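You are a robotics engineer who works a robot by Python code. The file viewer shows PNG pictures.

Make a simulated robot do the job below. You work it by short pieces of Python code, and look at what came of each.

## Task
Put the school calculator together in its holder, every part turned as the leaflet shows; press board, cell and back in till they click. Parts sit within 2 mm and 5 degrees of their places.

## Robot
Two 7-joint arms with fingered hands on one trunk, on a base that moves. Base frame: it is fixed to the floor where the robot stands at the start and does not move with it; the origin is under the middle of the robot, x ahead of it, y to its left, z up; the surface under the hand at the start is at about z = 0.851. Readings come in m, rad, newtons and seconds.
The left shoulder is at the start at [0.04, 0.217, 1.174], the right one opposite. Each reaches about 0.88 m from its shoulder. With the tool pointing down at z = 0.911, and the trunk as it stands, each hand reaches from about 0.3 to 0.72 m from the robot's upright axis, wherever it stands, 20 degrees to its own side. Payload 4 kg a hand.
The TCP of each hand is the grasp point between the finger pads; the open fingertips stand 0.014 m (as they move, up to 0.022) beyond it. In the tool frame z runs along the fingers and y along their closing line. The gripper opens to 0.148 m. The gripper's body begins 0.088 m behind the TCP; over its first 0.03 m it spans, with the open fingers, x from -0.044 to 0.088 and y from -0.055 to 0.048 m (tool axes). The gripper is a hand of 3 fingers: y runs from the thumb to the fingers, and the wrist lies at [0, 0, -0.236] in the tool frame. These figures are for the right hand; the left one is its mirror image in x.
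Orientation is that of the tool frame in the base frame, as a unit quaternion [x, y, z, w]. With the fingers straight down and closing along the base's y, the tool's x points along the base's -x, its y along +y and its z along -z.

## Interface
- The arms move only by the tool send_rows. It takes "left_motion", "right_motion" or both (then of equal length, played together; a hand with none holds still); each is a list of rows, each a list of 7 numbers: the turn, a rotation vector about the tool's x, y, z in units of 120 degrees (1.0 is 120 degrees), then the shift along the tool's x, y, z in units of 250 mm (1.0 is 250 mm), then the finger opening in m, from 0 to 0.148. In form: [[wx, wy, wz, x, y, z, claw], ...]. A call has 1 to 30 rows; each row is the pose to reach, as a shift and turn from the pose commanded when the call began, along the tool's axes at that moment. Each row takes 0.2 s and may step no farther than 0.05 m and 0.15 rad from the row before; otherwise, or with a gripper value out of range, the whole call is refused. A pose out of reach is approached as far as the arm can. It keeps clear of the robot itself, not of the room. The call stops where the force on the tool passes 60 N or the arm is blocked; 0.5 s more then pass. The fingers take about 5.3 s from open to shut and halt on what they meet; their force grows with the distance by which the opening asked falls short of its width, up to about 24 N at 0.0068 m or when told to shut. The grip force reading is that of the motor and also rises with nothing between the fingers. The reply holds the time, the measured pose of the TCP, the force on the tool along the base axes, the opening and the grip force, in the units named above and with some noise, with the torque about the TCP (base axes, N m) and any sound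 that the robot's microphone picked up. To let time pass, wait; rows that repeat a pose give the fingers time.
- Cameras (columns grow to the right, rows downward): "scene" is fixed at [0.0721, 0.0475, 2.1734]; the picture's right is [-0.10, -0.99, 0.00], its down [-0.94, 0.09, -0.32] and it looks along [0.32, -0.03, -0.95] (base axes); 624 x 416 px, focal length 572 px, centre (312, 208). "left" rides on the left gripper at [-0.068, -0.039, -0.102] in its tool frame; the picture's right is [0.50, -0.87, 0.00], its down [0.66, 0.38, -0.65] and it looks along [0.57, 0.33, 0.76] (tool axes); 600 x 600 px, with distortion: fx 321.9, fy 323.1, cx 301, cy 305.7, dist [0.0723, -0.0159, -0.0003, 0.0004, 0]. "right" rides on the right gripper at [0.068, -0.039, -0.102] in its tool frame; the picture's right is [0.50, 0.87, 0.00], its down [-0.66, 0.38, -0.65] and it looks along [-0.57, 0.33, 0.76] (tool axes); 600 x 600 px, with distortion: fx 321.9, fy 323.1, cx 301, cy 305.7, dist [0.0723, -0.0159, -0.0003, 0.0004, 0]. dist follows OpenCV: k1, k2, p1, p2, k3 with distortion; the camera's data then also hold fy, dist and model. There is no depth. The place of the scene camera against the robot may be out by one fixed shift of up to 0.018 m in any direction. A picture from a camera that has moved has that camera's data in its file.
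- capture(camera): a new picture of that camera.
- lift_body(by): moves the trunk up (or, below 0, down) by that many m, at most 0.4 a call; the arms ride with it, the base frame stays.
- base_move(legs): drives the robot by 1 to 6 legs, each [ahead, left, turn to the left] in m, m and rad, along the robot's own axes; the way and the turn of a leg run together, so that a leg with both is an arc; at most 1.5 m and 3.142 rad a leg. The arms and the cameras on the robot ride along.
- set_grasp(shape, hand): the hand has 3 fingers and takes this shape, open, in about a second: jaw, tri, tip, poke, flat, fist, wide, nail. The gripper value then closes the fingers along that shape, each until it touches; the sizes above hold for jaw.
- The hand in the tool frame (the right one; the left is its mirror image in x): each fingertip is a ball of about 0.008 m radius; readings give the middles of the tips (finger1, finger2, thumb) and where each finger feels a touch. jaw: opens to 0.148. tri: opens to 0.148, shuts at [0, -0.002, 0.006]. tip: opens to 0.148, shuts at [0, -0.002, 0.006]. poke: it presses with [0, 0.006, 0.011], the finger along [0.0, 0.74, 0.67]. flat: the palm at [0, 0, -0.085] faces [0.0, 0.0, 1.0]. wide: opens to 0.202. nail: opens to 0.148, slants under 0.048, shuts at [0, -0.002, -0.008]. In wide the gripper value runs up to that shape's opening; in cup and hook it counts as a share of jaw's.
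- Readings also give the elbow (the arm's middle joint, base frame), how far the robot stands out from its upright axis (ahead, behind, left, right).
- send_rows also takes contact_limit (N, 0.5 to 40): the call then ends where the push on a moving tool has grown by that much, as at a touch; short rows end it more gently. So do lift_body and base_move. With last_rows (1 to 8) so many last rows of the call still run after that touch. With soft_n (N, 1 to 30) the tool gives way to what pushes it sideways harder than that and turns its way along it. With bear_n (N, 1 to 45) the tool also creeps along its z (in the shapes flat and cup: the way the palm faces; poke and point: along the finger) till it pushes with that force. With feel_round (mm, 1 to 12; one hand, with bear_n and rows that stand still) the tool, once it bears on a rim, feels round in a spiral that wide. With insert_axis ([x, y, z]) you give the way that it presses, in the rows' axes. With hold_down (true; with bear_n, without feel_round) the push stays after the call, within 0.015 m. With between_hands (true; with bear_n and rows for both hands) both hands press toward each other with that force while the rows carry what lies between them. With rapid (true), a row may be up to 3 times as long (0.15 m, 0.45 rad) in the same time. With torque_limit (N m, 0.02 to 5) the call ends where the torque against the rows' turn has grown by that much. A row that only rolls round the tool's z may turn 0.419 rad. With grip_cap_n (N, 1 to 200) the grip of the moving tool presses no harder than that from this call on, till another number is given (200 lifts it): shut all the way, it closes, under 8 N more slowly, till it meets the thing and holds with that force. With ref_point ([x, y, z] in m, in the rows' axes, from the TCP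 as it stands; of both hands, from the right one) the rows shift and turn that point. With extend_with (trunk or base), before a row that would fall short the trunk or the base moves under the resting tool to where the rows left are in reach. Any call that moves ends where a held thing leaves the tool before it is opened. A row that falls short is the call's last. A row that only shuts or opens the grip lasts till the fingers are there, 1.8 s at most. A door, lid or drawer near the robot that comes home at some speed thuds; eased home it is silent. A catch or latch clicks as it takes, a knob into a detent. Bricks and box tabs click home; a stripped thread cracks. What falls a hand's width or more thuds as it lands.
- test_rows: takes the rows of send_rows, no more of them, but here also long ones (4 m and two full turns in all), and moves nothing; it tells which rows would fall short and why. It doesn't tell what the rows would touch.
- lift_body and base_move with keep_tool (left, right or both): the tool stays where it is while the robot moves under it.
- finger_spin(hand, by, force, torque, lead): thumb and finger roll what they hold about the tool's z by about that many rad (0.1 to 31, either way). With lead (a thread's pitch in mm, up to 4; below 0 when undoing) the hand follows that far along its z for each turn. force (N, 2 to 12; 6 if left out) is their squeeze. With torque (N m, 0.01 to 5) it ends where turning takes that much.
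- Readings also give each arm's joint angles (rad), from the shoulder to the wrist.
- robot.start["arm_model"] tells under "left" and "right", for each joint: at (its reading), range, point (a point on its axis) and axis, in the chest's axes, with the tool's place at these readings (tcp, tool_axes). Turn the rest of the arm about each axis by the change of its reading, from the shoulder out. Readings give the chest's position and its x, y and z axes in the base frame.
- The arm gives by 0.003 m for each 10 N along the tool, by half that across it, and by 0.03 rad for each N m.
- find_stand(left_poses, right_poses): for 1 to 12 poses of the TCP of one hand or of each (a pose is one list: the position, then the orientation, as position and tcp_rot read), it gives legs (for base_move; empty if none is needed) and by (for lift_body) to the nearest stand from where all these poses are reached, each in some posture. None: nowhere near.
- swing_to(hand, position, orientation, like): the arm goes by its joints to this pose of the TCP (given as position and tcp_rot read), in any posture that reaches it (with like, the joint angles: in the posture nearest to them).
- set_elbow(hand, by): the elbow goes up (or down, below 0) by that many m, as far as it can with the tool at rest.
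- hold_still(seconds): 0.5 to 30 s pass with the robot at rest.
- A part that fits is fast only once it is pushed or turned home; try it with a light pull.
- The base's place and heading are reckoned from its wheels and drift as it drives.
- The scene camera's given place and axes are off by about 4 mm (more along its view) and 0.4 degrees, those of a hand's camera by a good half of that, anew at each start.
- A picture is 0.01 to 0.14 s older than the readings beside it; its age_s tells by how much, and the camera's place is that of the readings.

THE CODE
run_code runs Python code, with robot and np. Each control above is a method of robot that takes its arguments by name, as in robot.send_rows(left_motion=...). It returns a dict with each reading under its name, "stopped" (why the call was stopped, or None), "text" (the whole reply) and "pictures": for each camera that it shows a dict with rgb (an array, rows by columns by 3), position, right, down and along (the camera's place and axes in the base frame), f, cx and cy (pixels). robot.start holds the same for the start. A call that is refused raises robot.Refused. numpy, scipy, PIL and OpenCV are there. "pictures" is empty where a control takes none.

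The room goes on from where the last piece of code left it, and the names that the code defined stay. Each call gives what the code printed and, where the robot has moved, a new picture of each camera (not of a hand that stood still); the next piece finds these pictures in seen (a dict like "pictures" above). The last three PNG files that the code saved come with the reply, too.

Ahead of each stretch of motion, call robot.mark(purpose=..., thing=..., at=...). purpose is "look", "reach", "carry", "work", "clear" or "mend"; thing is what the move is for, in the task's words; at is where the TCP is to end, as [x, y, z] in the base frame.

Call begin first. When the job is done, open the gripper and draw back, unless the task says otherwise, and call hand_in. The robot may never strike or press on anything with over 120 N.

Request:
begin()

```text
The code runs in /workdir/runs/start0.
t: 0.0
left_position: [0.3748, 0.2562, 1.1571]
left_tcp_rot: [0.001, 1.0, 0.0, 0.0]
left_ft_force: [-0.3, -0.6, 0.3]
left_ft_torque: [0.01, -0.04, 0.02]
left_width: 0.1481
left_grip_force: 0.1
left_shape: jaw
left_fingertips: [[-0.0712, 0.0408, 0.0064], [0.0713, 0.0404, 0.0063], [0.0002, -0.0819, 0.0066]]
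left_joint angles: [2.161, 0.922, -1.564, 2.026, -1.878, 2.307, -1.239]
left_elbow: [0.2429, 0.4878, 1.3095]
right_position: [0.3767, -0.0694, 1.1155]
right_tcp_rot: [0.0, 1.0, 0.0, -0.001]
right_ft_force: [-0.5, -0.2, 0.5]
right_ft_torque: [-0.01, 0.01, -0.03]
right_width: 0.1476
right_grip_force: 0.1
right_shape: jaw
right_fingertips: [[0.0713, 0.0409, 0.0059], [-0.071, 0.0405, 0.0067], [-0.0004, -0.0829, 0.0062]]
right_joint angles: [1.829, 0.412, -1.267, 2.002, -2.023, 2.309, 2.402]
right_elbow: [0.3724, -0.3365, 1.2729]
trunk travel left (down, up): [-0.345, 0.161]
robot x, y, heading: [0.0006, 0.0046, -0.002]
stands out: [0.468, 0.276, 0.555, 0.402]
chest position: [0.0047, 0.0012, 1.1733]
chest axes: [[1.0, 0.0, -0.0041], [0.0, 1.0, -0.0009], [0.0041, 0.0009, 1.0]]
at 0 s; pictures: scene, right, left
```

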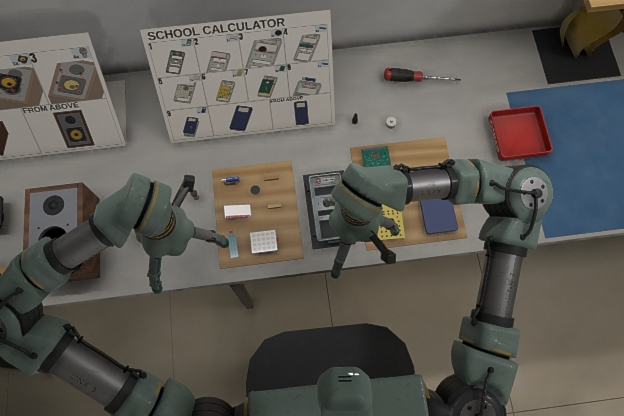

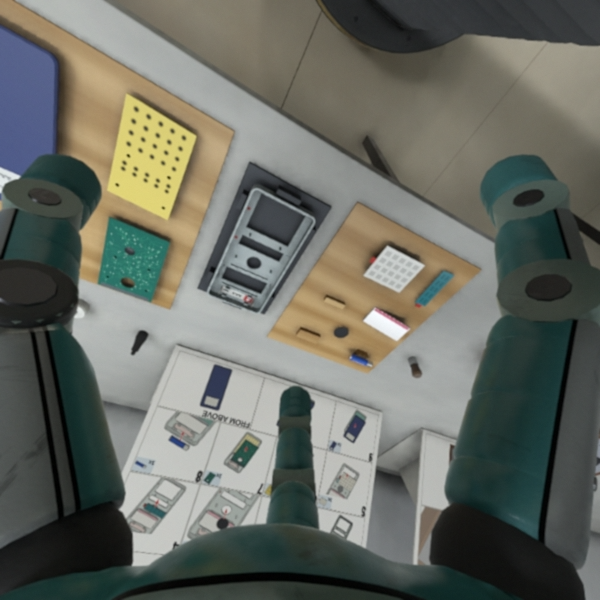

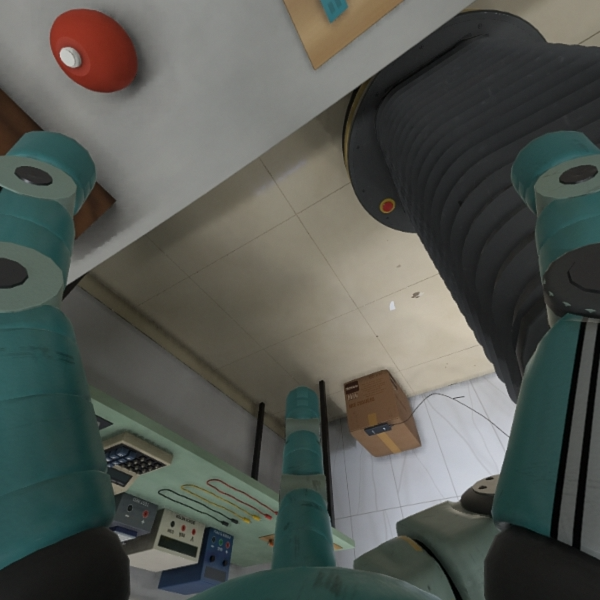

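```python
from PIL import Image
import cv2
print(robot.start.keys())
P=robot.start['pictures']
for k,v in P.items():
    print(k,{a:(b if a!='rgb' else b.shape) for a,b in v.items()})
def crop(p,box,s,name):
    im=Image.fromarray(p['rgb'] if isinstance(p,dict) else p).crop(box)
    im=im.resize((int(im.width*s),int(im.height*s)),Image.BICUBIC); im.save(name)
crop(P['scene'],(135,0,345,150),6,'a.png')
crop(P['scene'],(200,130,480,280),5,'b.png')
crop(P['right'],(80,80,480,400),3.5,'c.png')
print(robot.start['arm_model'])
```

```text
dict_keys(['stopped', 'text', 't', 'left_position', 'left_tcp_rot', 'left_ft_force', 'left_ft_torque', 'left_width', 'left_grip_force', 'left_shape', 'left_fingertips', 'left_joint angles', 'left_elbow', 'right_position', 'right_tcp_rot', 'right_ft_force', 'right_ft_torque', 'right_width', 'right_grip_force', 'right_shape', 'right_fingertips', 'right_joint angles', 'right_elbow', 'trunk travel left (down, up)', 'robot x, y, heading', 'stands out', 'chest position', 'chest axes', 'pictures', 'arm_model'])
scene {'position': array([0.0721, 0.0475, 2.1734]), 'right': array([-0.0995, -0.995 ,  0.    ]), 'down': array([-0.942 ,  0.0942, -0.3223]), 'along': array([ 0.3207, -0.0321, -0.9467]), 'f': 571.5, 'cx': 312.0, 'cy': 208.0, 'age_s': 0.046, 'rgb': (416, 624, 3)}
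right {'position': array([ 0.3097, -0.1083,  1.2178]), 'right': array([-0.5003,  0.8659,  0.    ]), 'down': array([0.6555, 0.3787, 0.6535]), 'along': array([ 0.5658,  0.3269, -0.7569]), 'f': 321.9, 'cx': 301.0, 'cy': 305.7, 'fy': 323.1, 'dist': array([ 0.0723, -0.0159, -0.0003,  0.0004,  0.    ]), 'model': 'radial', 'age_s': 0.042, 'rgb': (600, 600, 3)}
left {'position': array([0.4429, 0.2156, 1.2591]), 'right': array([-0.4996, -0.8662,  0.001 ]), 'down': array([-0.6554,  0.3787,  0.6535]), 'along': array([-0.5665,  0.3259, -0.7569]), 'f': 321.9, 'cx': 301.0, 'cy': 305.7, 'fy': 323.1, 'dist': array([ 0.0723, -0.0159, -0.0003,  0.0004,  0.    ]), 'model': 'radial', 'age_s': 0.047, 'rgb': (600, 600, 3)}
{'left': {'at': [2.16002, 0.92223, -1.56382, 2.0272, -1.87885, 2.30802, -1.23953], 'range': [[-1.15192, 2.96706], [-0.40143, 2.56563], [-2.56563, 2.56563], [0.03491, 2.51327], [-2.86234, 2.86234], [-2.86234, 2.86234], [-3.00197, 3.00197]], 'point': [[0.0352, 0.1454, 0.0011], [0.0352, 0.2155, 0.0012], [0.0901, 0.3028, 0.0382], [0.2378, 0.4883, 0.1383], [0.2929, 0.4224, 0.1761], [0.3625, 0.2536, 0.2244], [0.363, 0.2537, 0.1694]], 'axis': [[0.0, -1.0, -0.0009], [-0.5591, -0.0007, 0.8291], [-0.5008, -0.7967, -0.3384], [0.5637, -0.0035, -0.826], [-0.369, 0.8936, -0.2556], [0.2773, 0.8182, 0.5036], [-0.008, -0.0014, 1.0]], 'slides': [False, False, False, False, False, False, False], 'tcp': [0.3644, 0.2539, -0.0113], 'tool_axes': [[-1.0, -0.0004, -0.008], [-0.0004, 1.0, 0.0014], [0.008, 0.0014, -1.0]]}, 'right': {'at': [1.82911, 0.4119, -1.26676, 2.00137, -2.02284, 2.30837, 2.40157], 'range': [[-1.15192, 2.96706], [-0.40143, 2.56563], [-2.56563, 2.56563], [0.03491, 2.51327], [-2.86234, 2.86234], [-2.86234, 2.86234], [-3.00197, 3.00197]], 'point': [[0.0352, -0.1474, 0.0008], [0.0352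, -0.2176, 0.0008], [0.1322, -0.2615, 0.0268], [0.3672, -0.3376, 0.0992], [0.3857, -0.2522, 0.1331], [0.3659, -0.0706, 0.1812], [0.3663, -0.0705, 0.1262]], 'axis': [[0.0, -1.0, -0.0009], [0.2594, 0.0008, -0.9658], [0.885, -0.4006, 0.2373], [-0.3633, -0.2751, 0.8901], [-0.1046, 0.9614, 0.2545], [-0.6361, 0.5844, -0.5038], [0.0068, 0.0011, -1.0]], 'slides': [False, False, False, False, False, False, False], 'tcp': [0.3675, -0.0703, -0.0545], 'tool_axes': [[-1.0, -0.0001, -0.0068], [-0.0001, 1.0, 0.0011], [0.0068, 0.0011, -1.0]]}}
at 0 s; pictures: a.png, b.png, c.png
```

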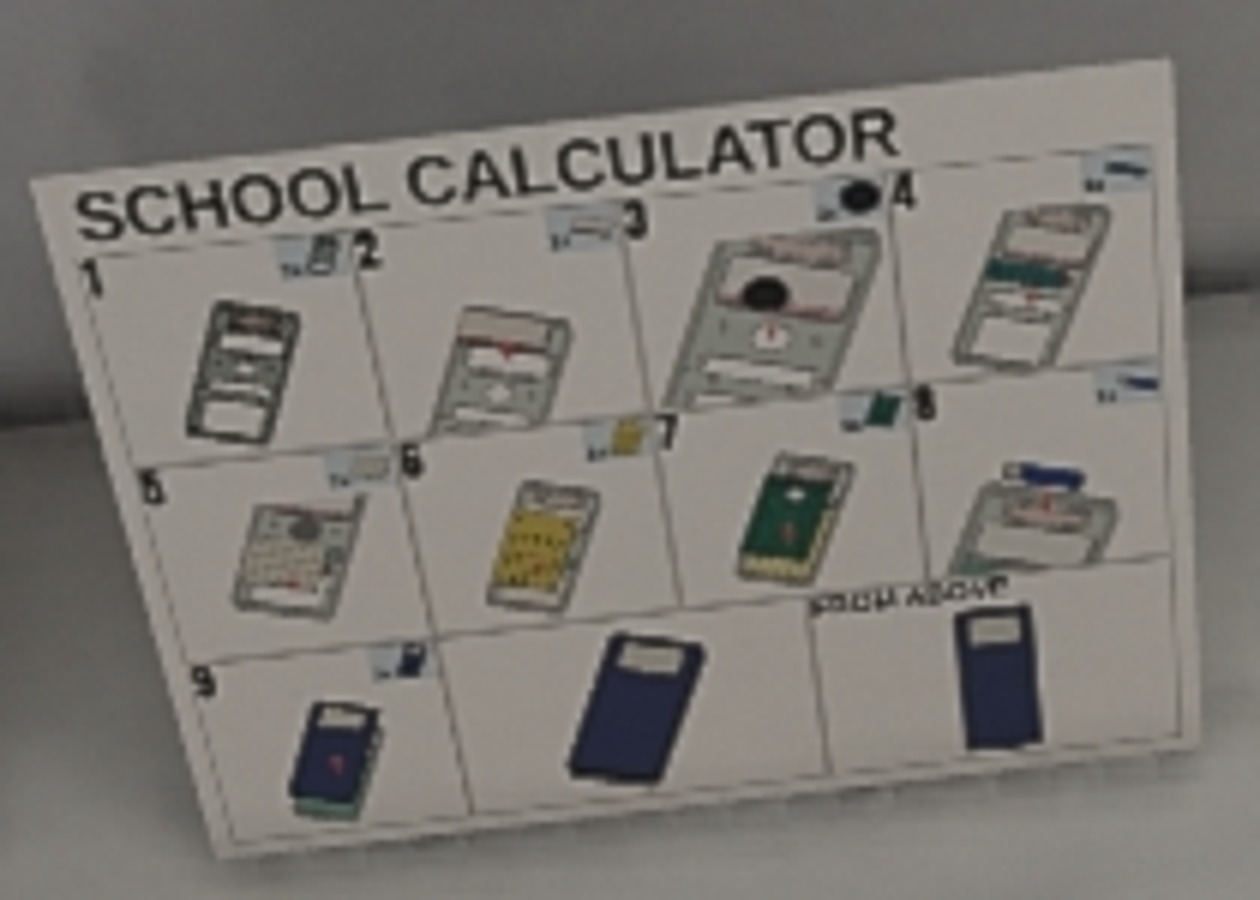

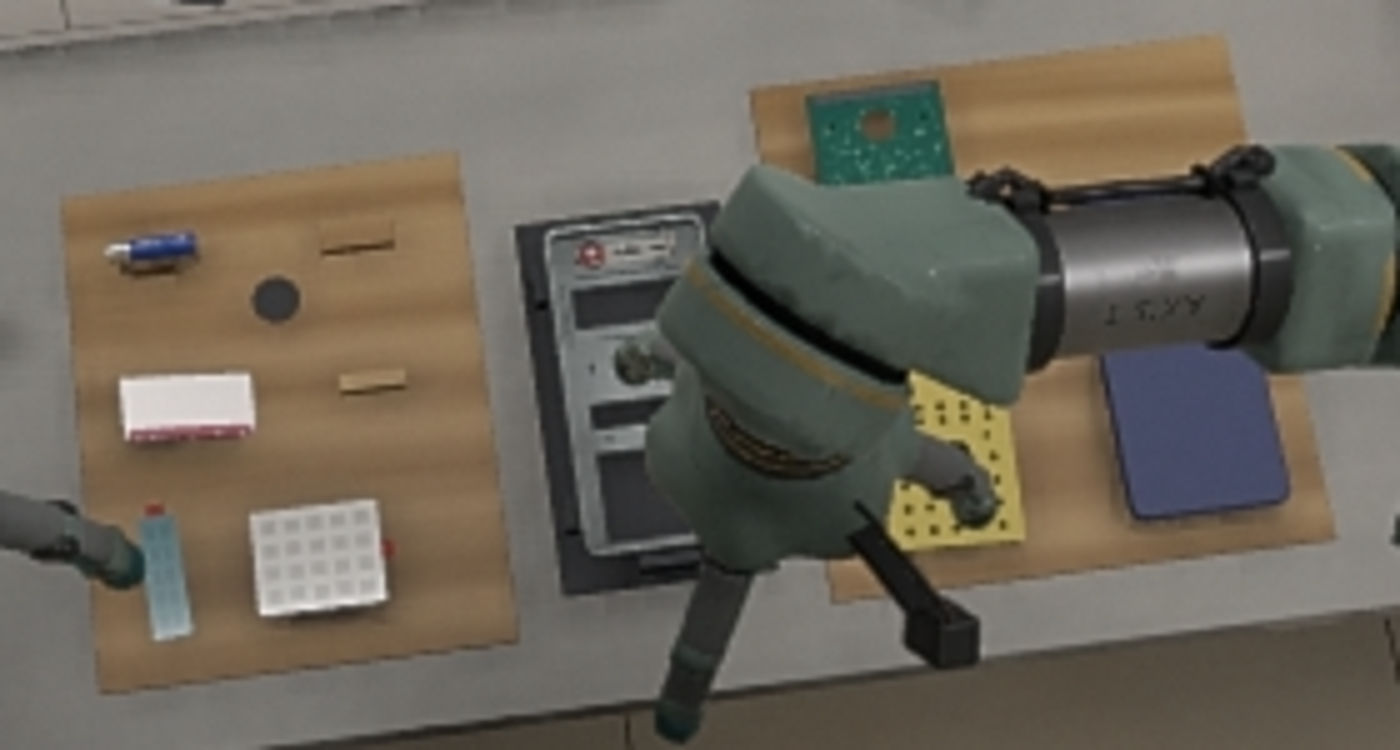

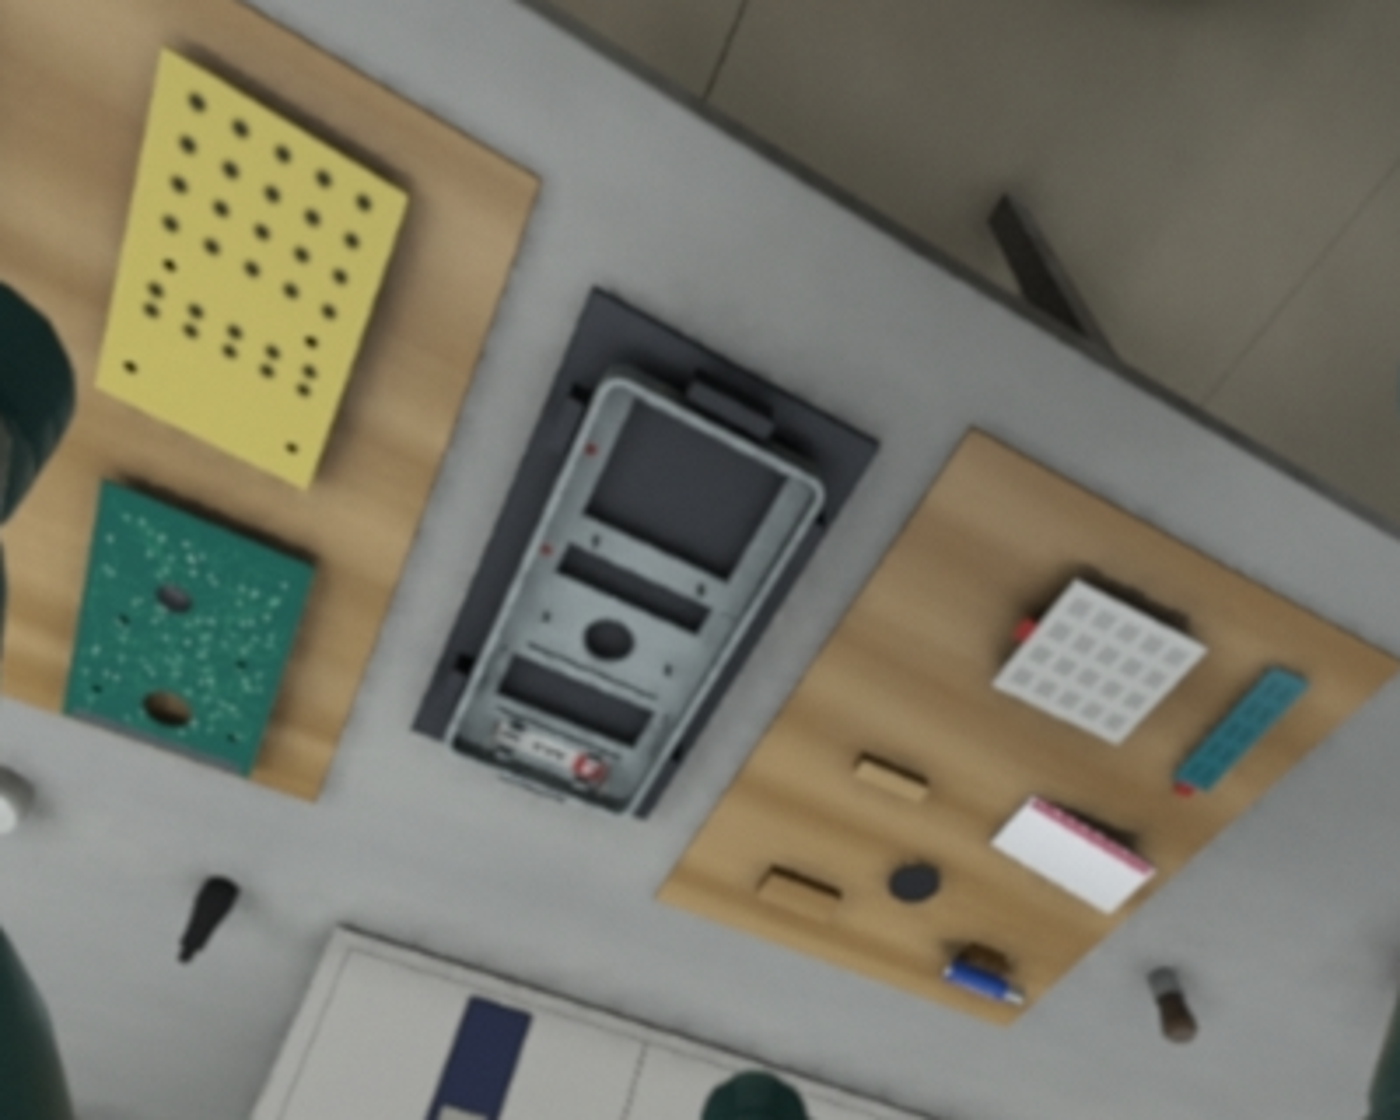

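```python
from scipy.spatial.transform import Rotation as Rot
from PIL import ImageDraw
def cap(cam,n=1):
    ims=[];
    for i in range(n):
        r=robot.capture(camera=cam); p=r['pictures'][cam]; ims.append(p['rgb'].astype(np.float32))
        if i==0: acc={k:[p[k]] for k in ('position','right','down','along')}
        else:
            for k in acc: acc[k].append(p[k])
    p=dict(p); p['rgb']=np.clip(np.mean(ims,0)+0.5,0,255).astype(np.uint8)
    for k in acc: p[k]=np.mean(acc[k],0)
    return p
def camR(p):
    R=np.array([p['right'],p['down'],p['along']]); u,s,vt=np.linalg.svd(R); return u@vt
def proj(p,X):
    X=np.asarray(X,float); sh=X.shape[:-1]
    c=(X.reshape(-1,3)-p['position'])@camR(p).T
    x=c[:,0]/c[:,2]; y=c[:,1]/c[:,2]
    if 'dist' in p:
        k1,k2,p1,p2,k3=p['dist']; r2=x*x+y*y; d=1+k1*r2+k2*r2*r2
        bad=(r2>4)|(c[:,2]<=0)
        x,y=x*d+2*p1*x*y+p2*(r2+2*x*x), y*d+p1*(r2+2*y*y)+2*p2*x*y
        x=np.where(bad,-9,x)
    return np.stack([p['f']*x+p['cx'],p.get('fy',p['f'])*y+p['cy']],-1).reshape(sh+(2,))
def ray(p,uv):
    u,v=uv
    x=(u-p['cx'])/p['f']; y=(v-p['cy'])/p.get('fy',p['f'])
    if 'dist' in p:
        k1,k2,p1,p2,k3=p['dist']; x0,y0=x,y
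        for i in range(30):
            r2=x*x+y*y; d=1+k1*r2+k2*r2*r2
            x,y=(x0-2*p1*x*y-p2*(r2+2*x*x))/d,(y0-p1*(r2+2*y*y)-2*p2*x*y)/d
    d=camR(p).T@np.array([x,y,1.]); return d/np.linalg.norm(d)
def onz(p,uv,z):
    d=ray(p,uv); return p['position']+d*(z-p['position'][2])/d[2]
def tri(obs):
    A=np.zeros((3,3));b=np.zeros(3)
    for p,uv in obs:
        d=ray(p,uv); M=np.eye(3)-np.outer(d,d); A+=M; b+=M@p['position']
    X=np.linalg.solve(A,b)
    return X,[np.round(proj(p,X)-uv,1) for p,uv in obs]
def ortho(p,x0,x1,y0,y1,z,res,name=None,grid=0.01,gain=1.0):
    # up = +x, left = +y
    H=int(round((x1-x0)/res)); W=int(round((y1-y0)/res))
    xs=x1-(np.arange(H))*res; ys=y1-(np.arange(W))*res
    X=np.stack(list(np.meshgrid(xs,ys,indexing='ij'))+[np.full((H,W),z)],-1)
    uv=proj(p,X).astype(np.float32)
    im=cv2.remap(p['rgb'],uv[...,0],uv[...,1],cv2.INTER_CUBIC)
    im=np.clip(im.astype(float)*gain,0,255).astype(np.uint8)
    I=Image.fromarray(im)
    if grid:
        D=ImageDraw.Draw(I)
        gx=np.arange(np.ceil(x0/grid),np.floor(x1/grid)+1)*grid; gy=np.arange(np.ceil(y0/grid),np.floor(y1/grid)+1)*grid
        for x in gx:
            r=(x1-x)/res; D.text((2,r-5),'%.0f'%(x*1000),fill=(255,255,0))
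            for y in gy:
                c=(y1-y)/res; D.line([c-2,r,c+2,r],fill=(255,0,255)); D.line([c,r-2,c,r+2],fill=(255,0,255))
        for y in gy:
            c=(y1-y)/res; D.text((c-8,2),'%.0f'%(y*1000),fill=(255,255,0))
    if name: I.save(name)
    return I
S0=cap('scene',12); R0=cap('right',12)
print(R0['position'],R0['along'])
ortho(S0,0.35,0.68,-0.38,0.28,0.855,0.0004,'a.png',grid=0.05)
ortho(R0,0.35,0.68,-0.38,0.28,0.855,0.0004,'b.png',grid=0.05)
crop(S0,(135,0,345,150),7,'c.png')
```

```text
[ 0.3097 -0.1083  1.2178] [ 0.5658  0.3269 -0.7569]
at 0 s; pictures: a.png, b.png, c.png
```

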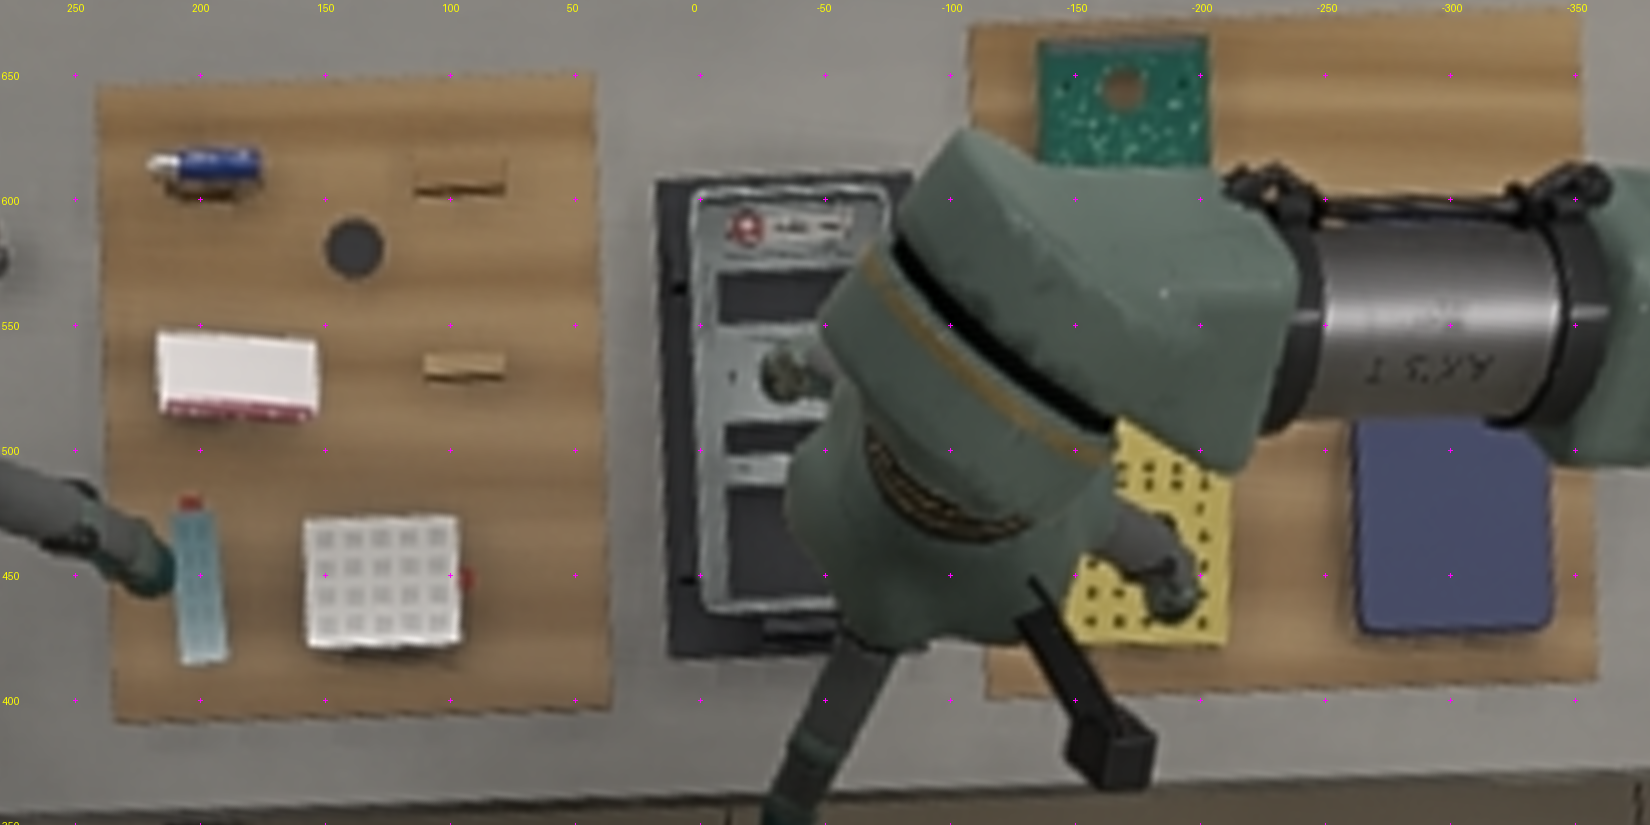

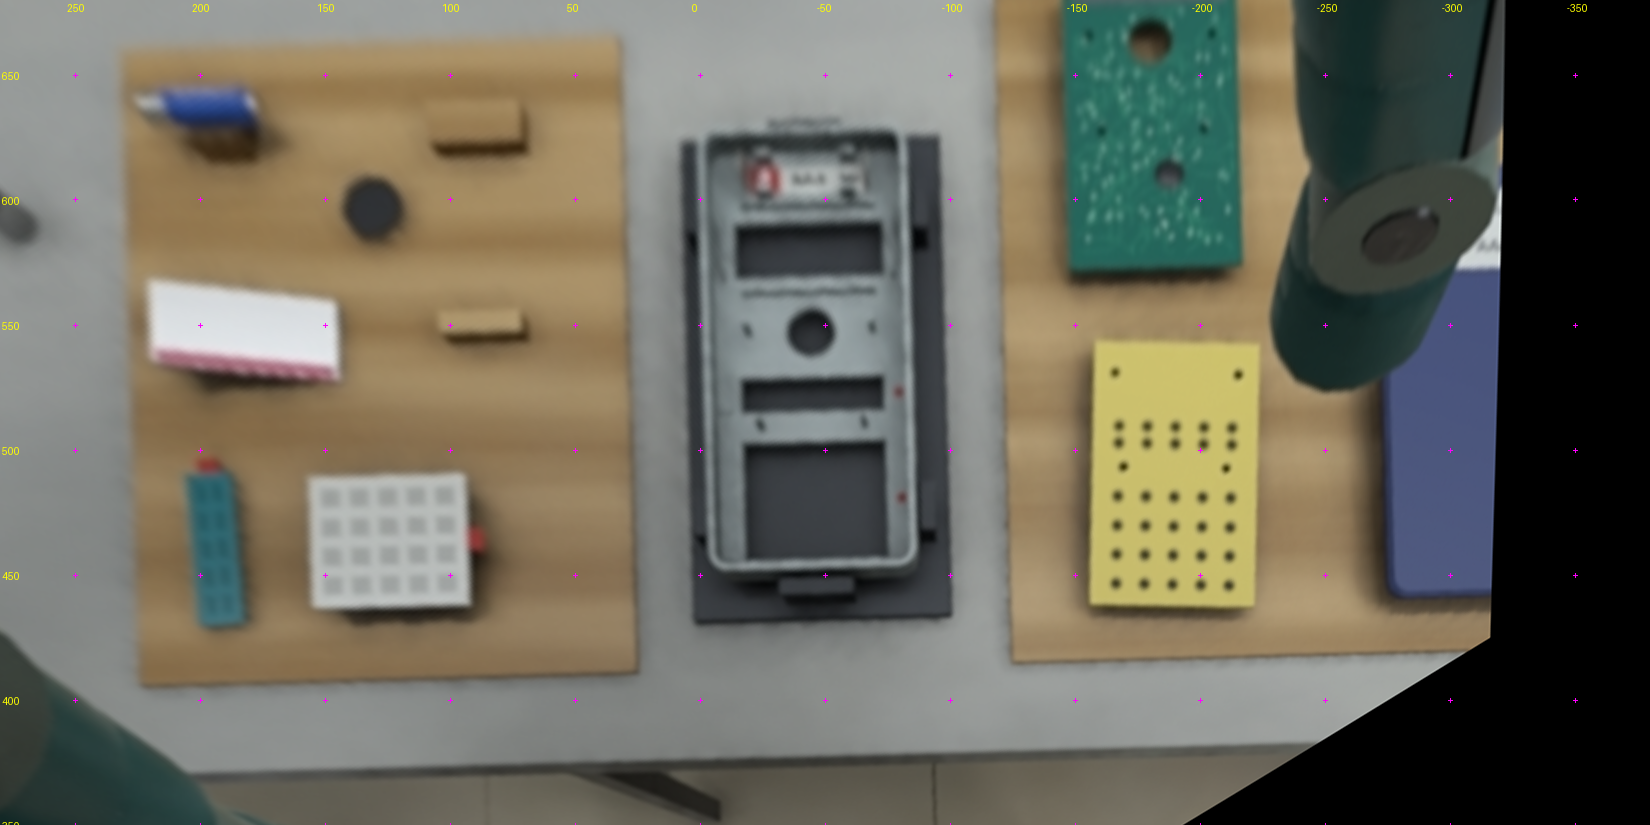

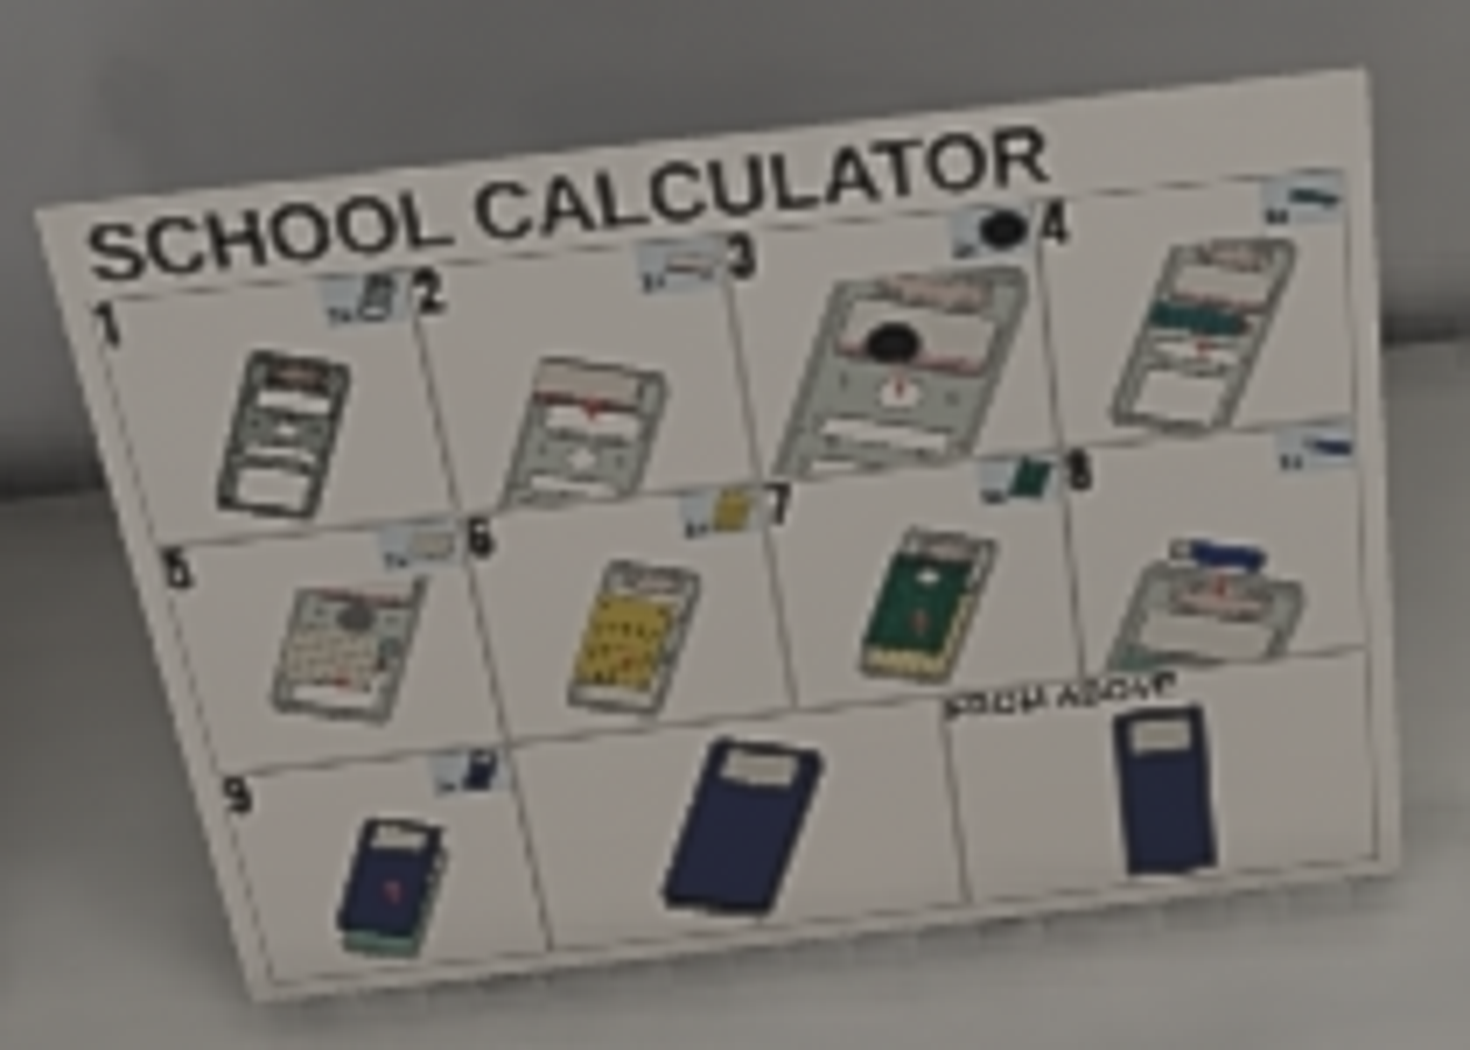

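```python
im=Image.fromarray(R0['rgb']).crop((110,335,400,575)).rotate(180).resize((1450,1200),Image.BICUBIC); im.save('a.png')
ortho(R0,0.42,0.66,-0.12,0.02,0.86,0.0002,'b.png',grid=0.02)
ortho(R0,0.41,0.66,0.05,0.24,0.865,0.0002,'c.png',grid=0.02)
```

```text
at 0 s; pictures: a.png, b.png, c.png
```

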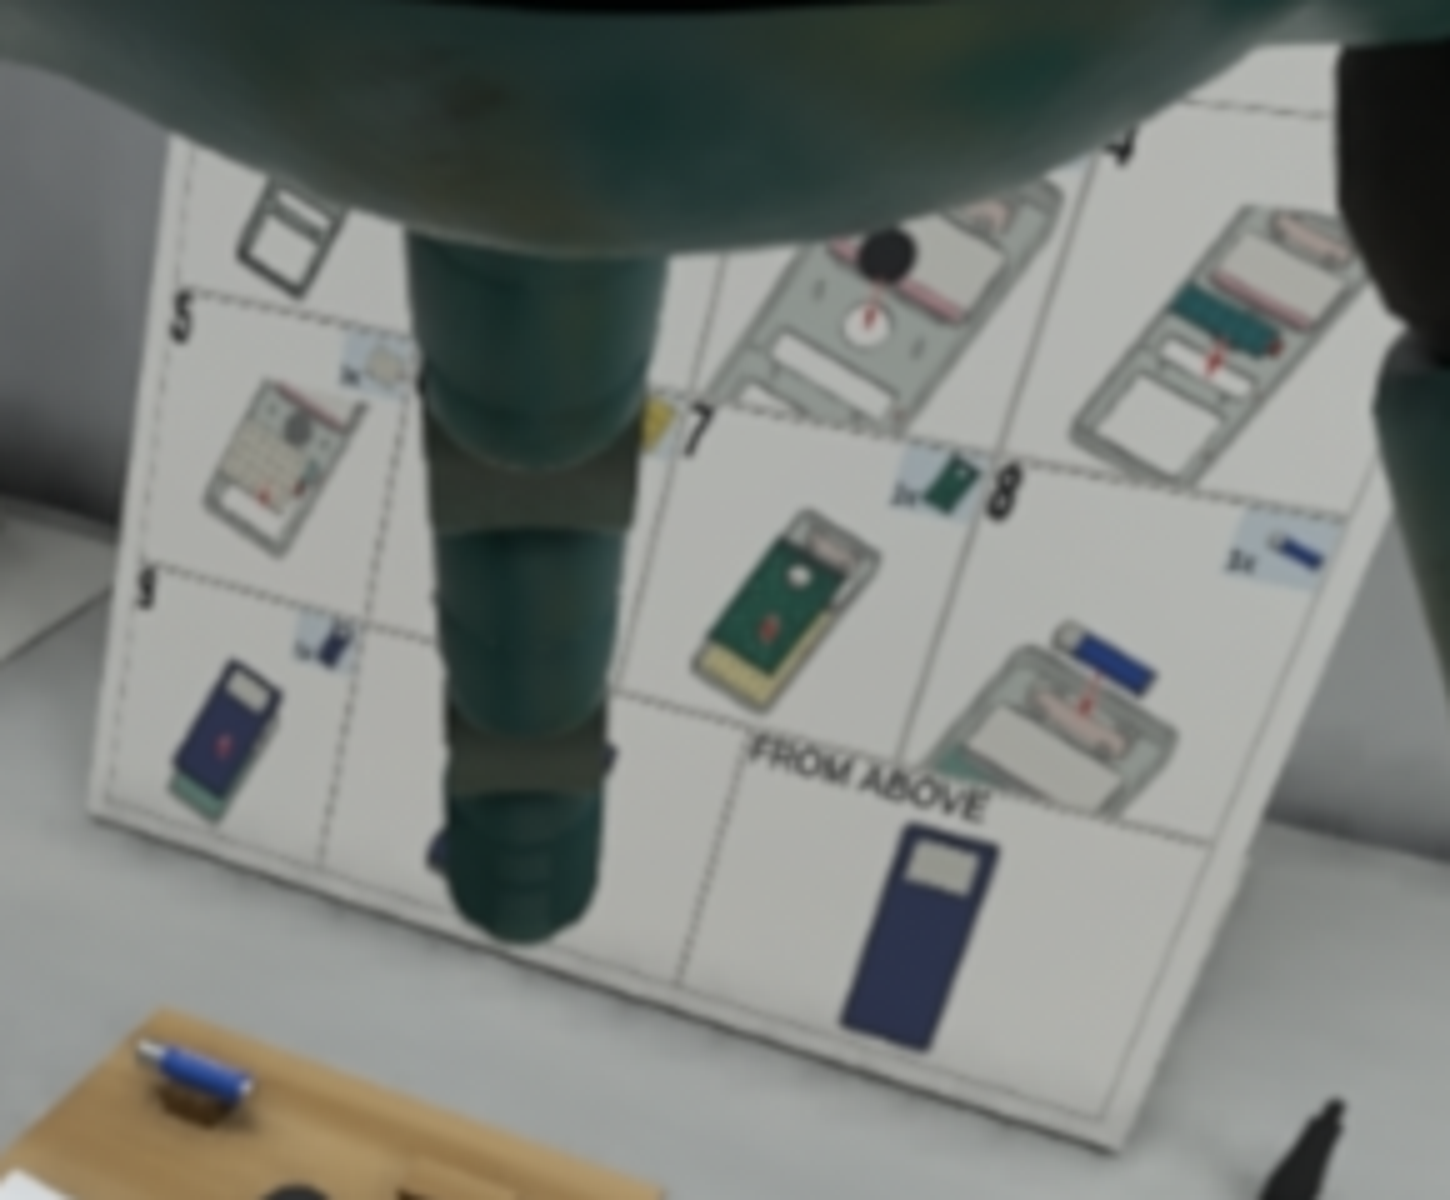

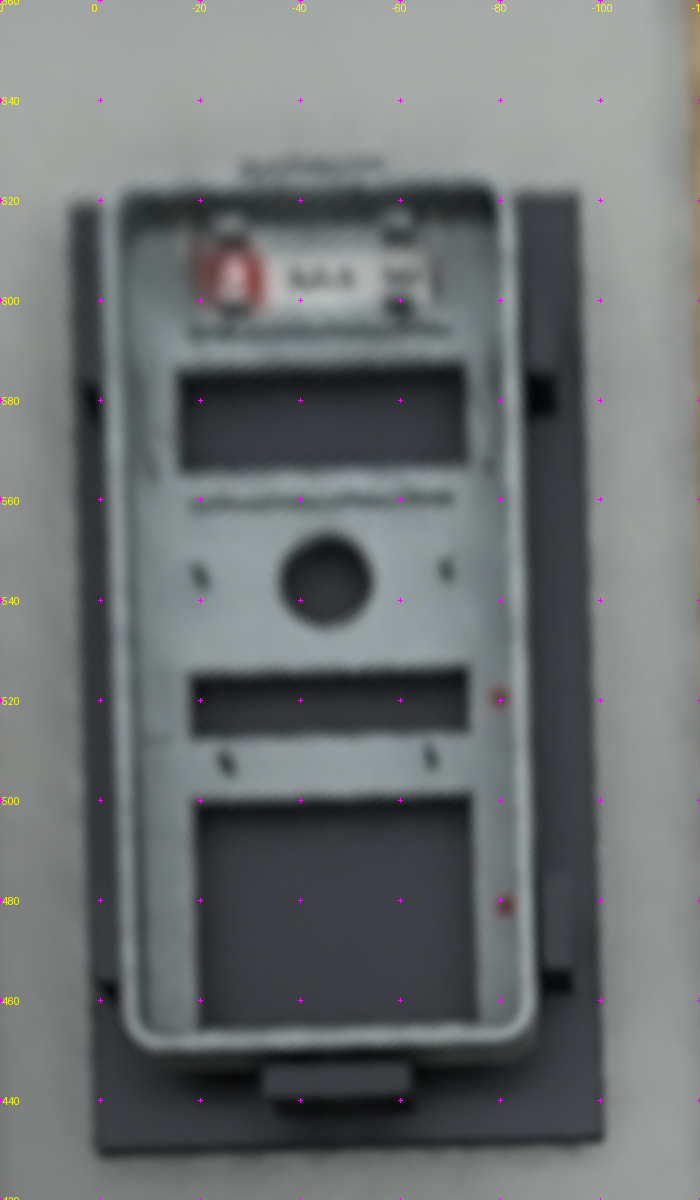

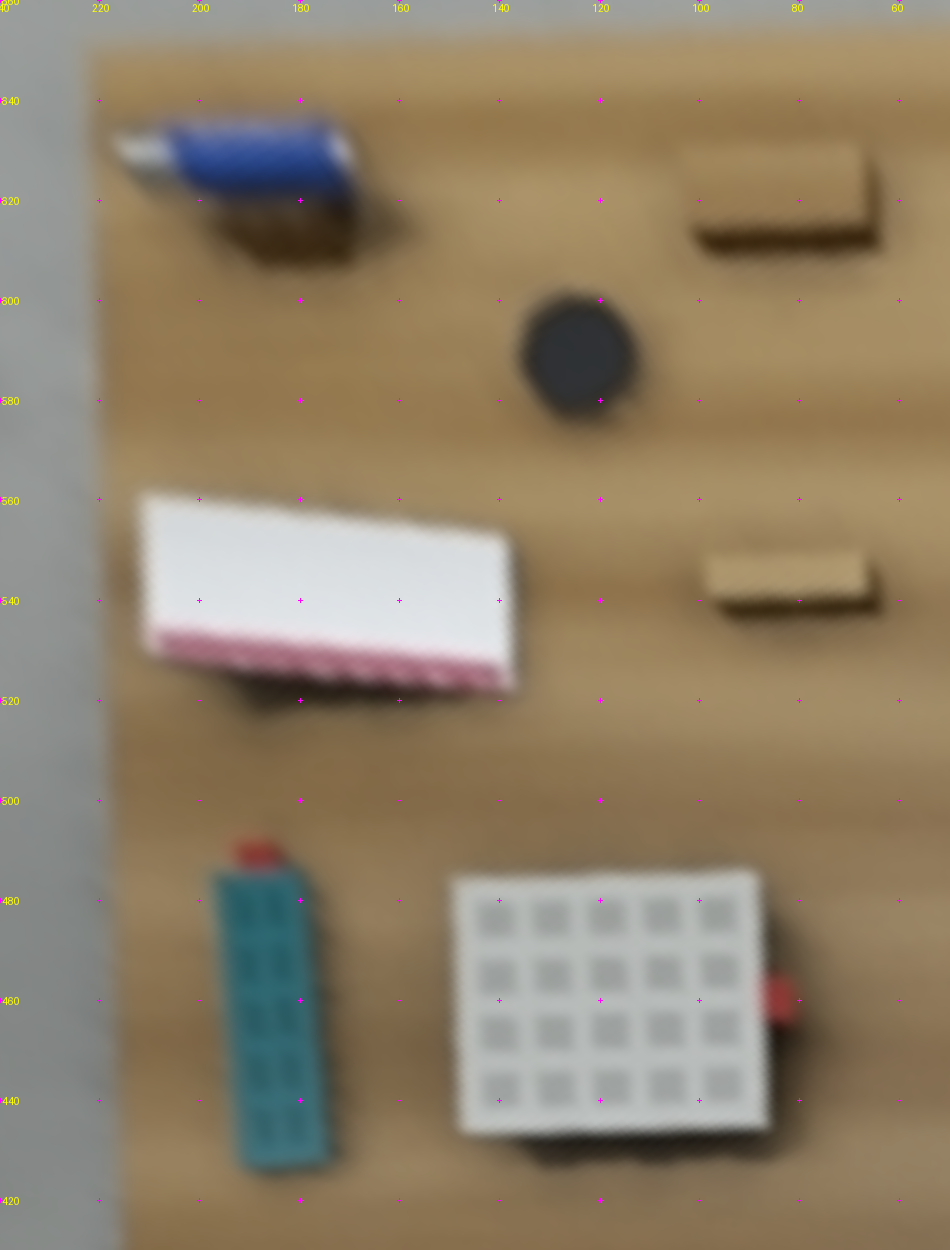

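```python
r=robot.capture(camera='left'); print(r.keys()); print(r['text'])
L0=cap('left',8)
crop(L0,(0,100,200,400),4,'a.png')
crop(L0,(230,360,380,600),5,'b.png')
crop(S0,(110,150,310,310),7,'c.png')
print([m for m in dir(robot) if not m.startswith('_')])
```

```text
dict_keys(['stopped', 'text', 'taken', 'pictures'])
taken
['Refused', 'start']
at 0 s; pictures: a.png, b.png, c.png
```

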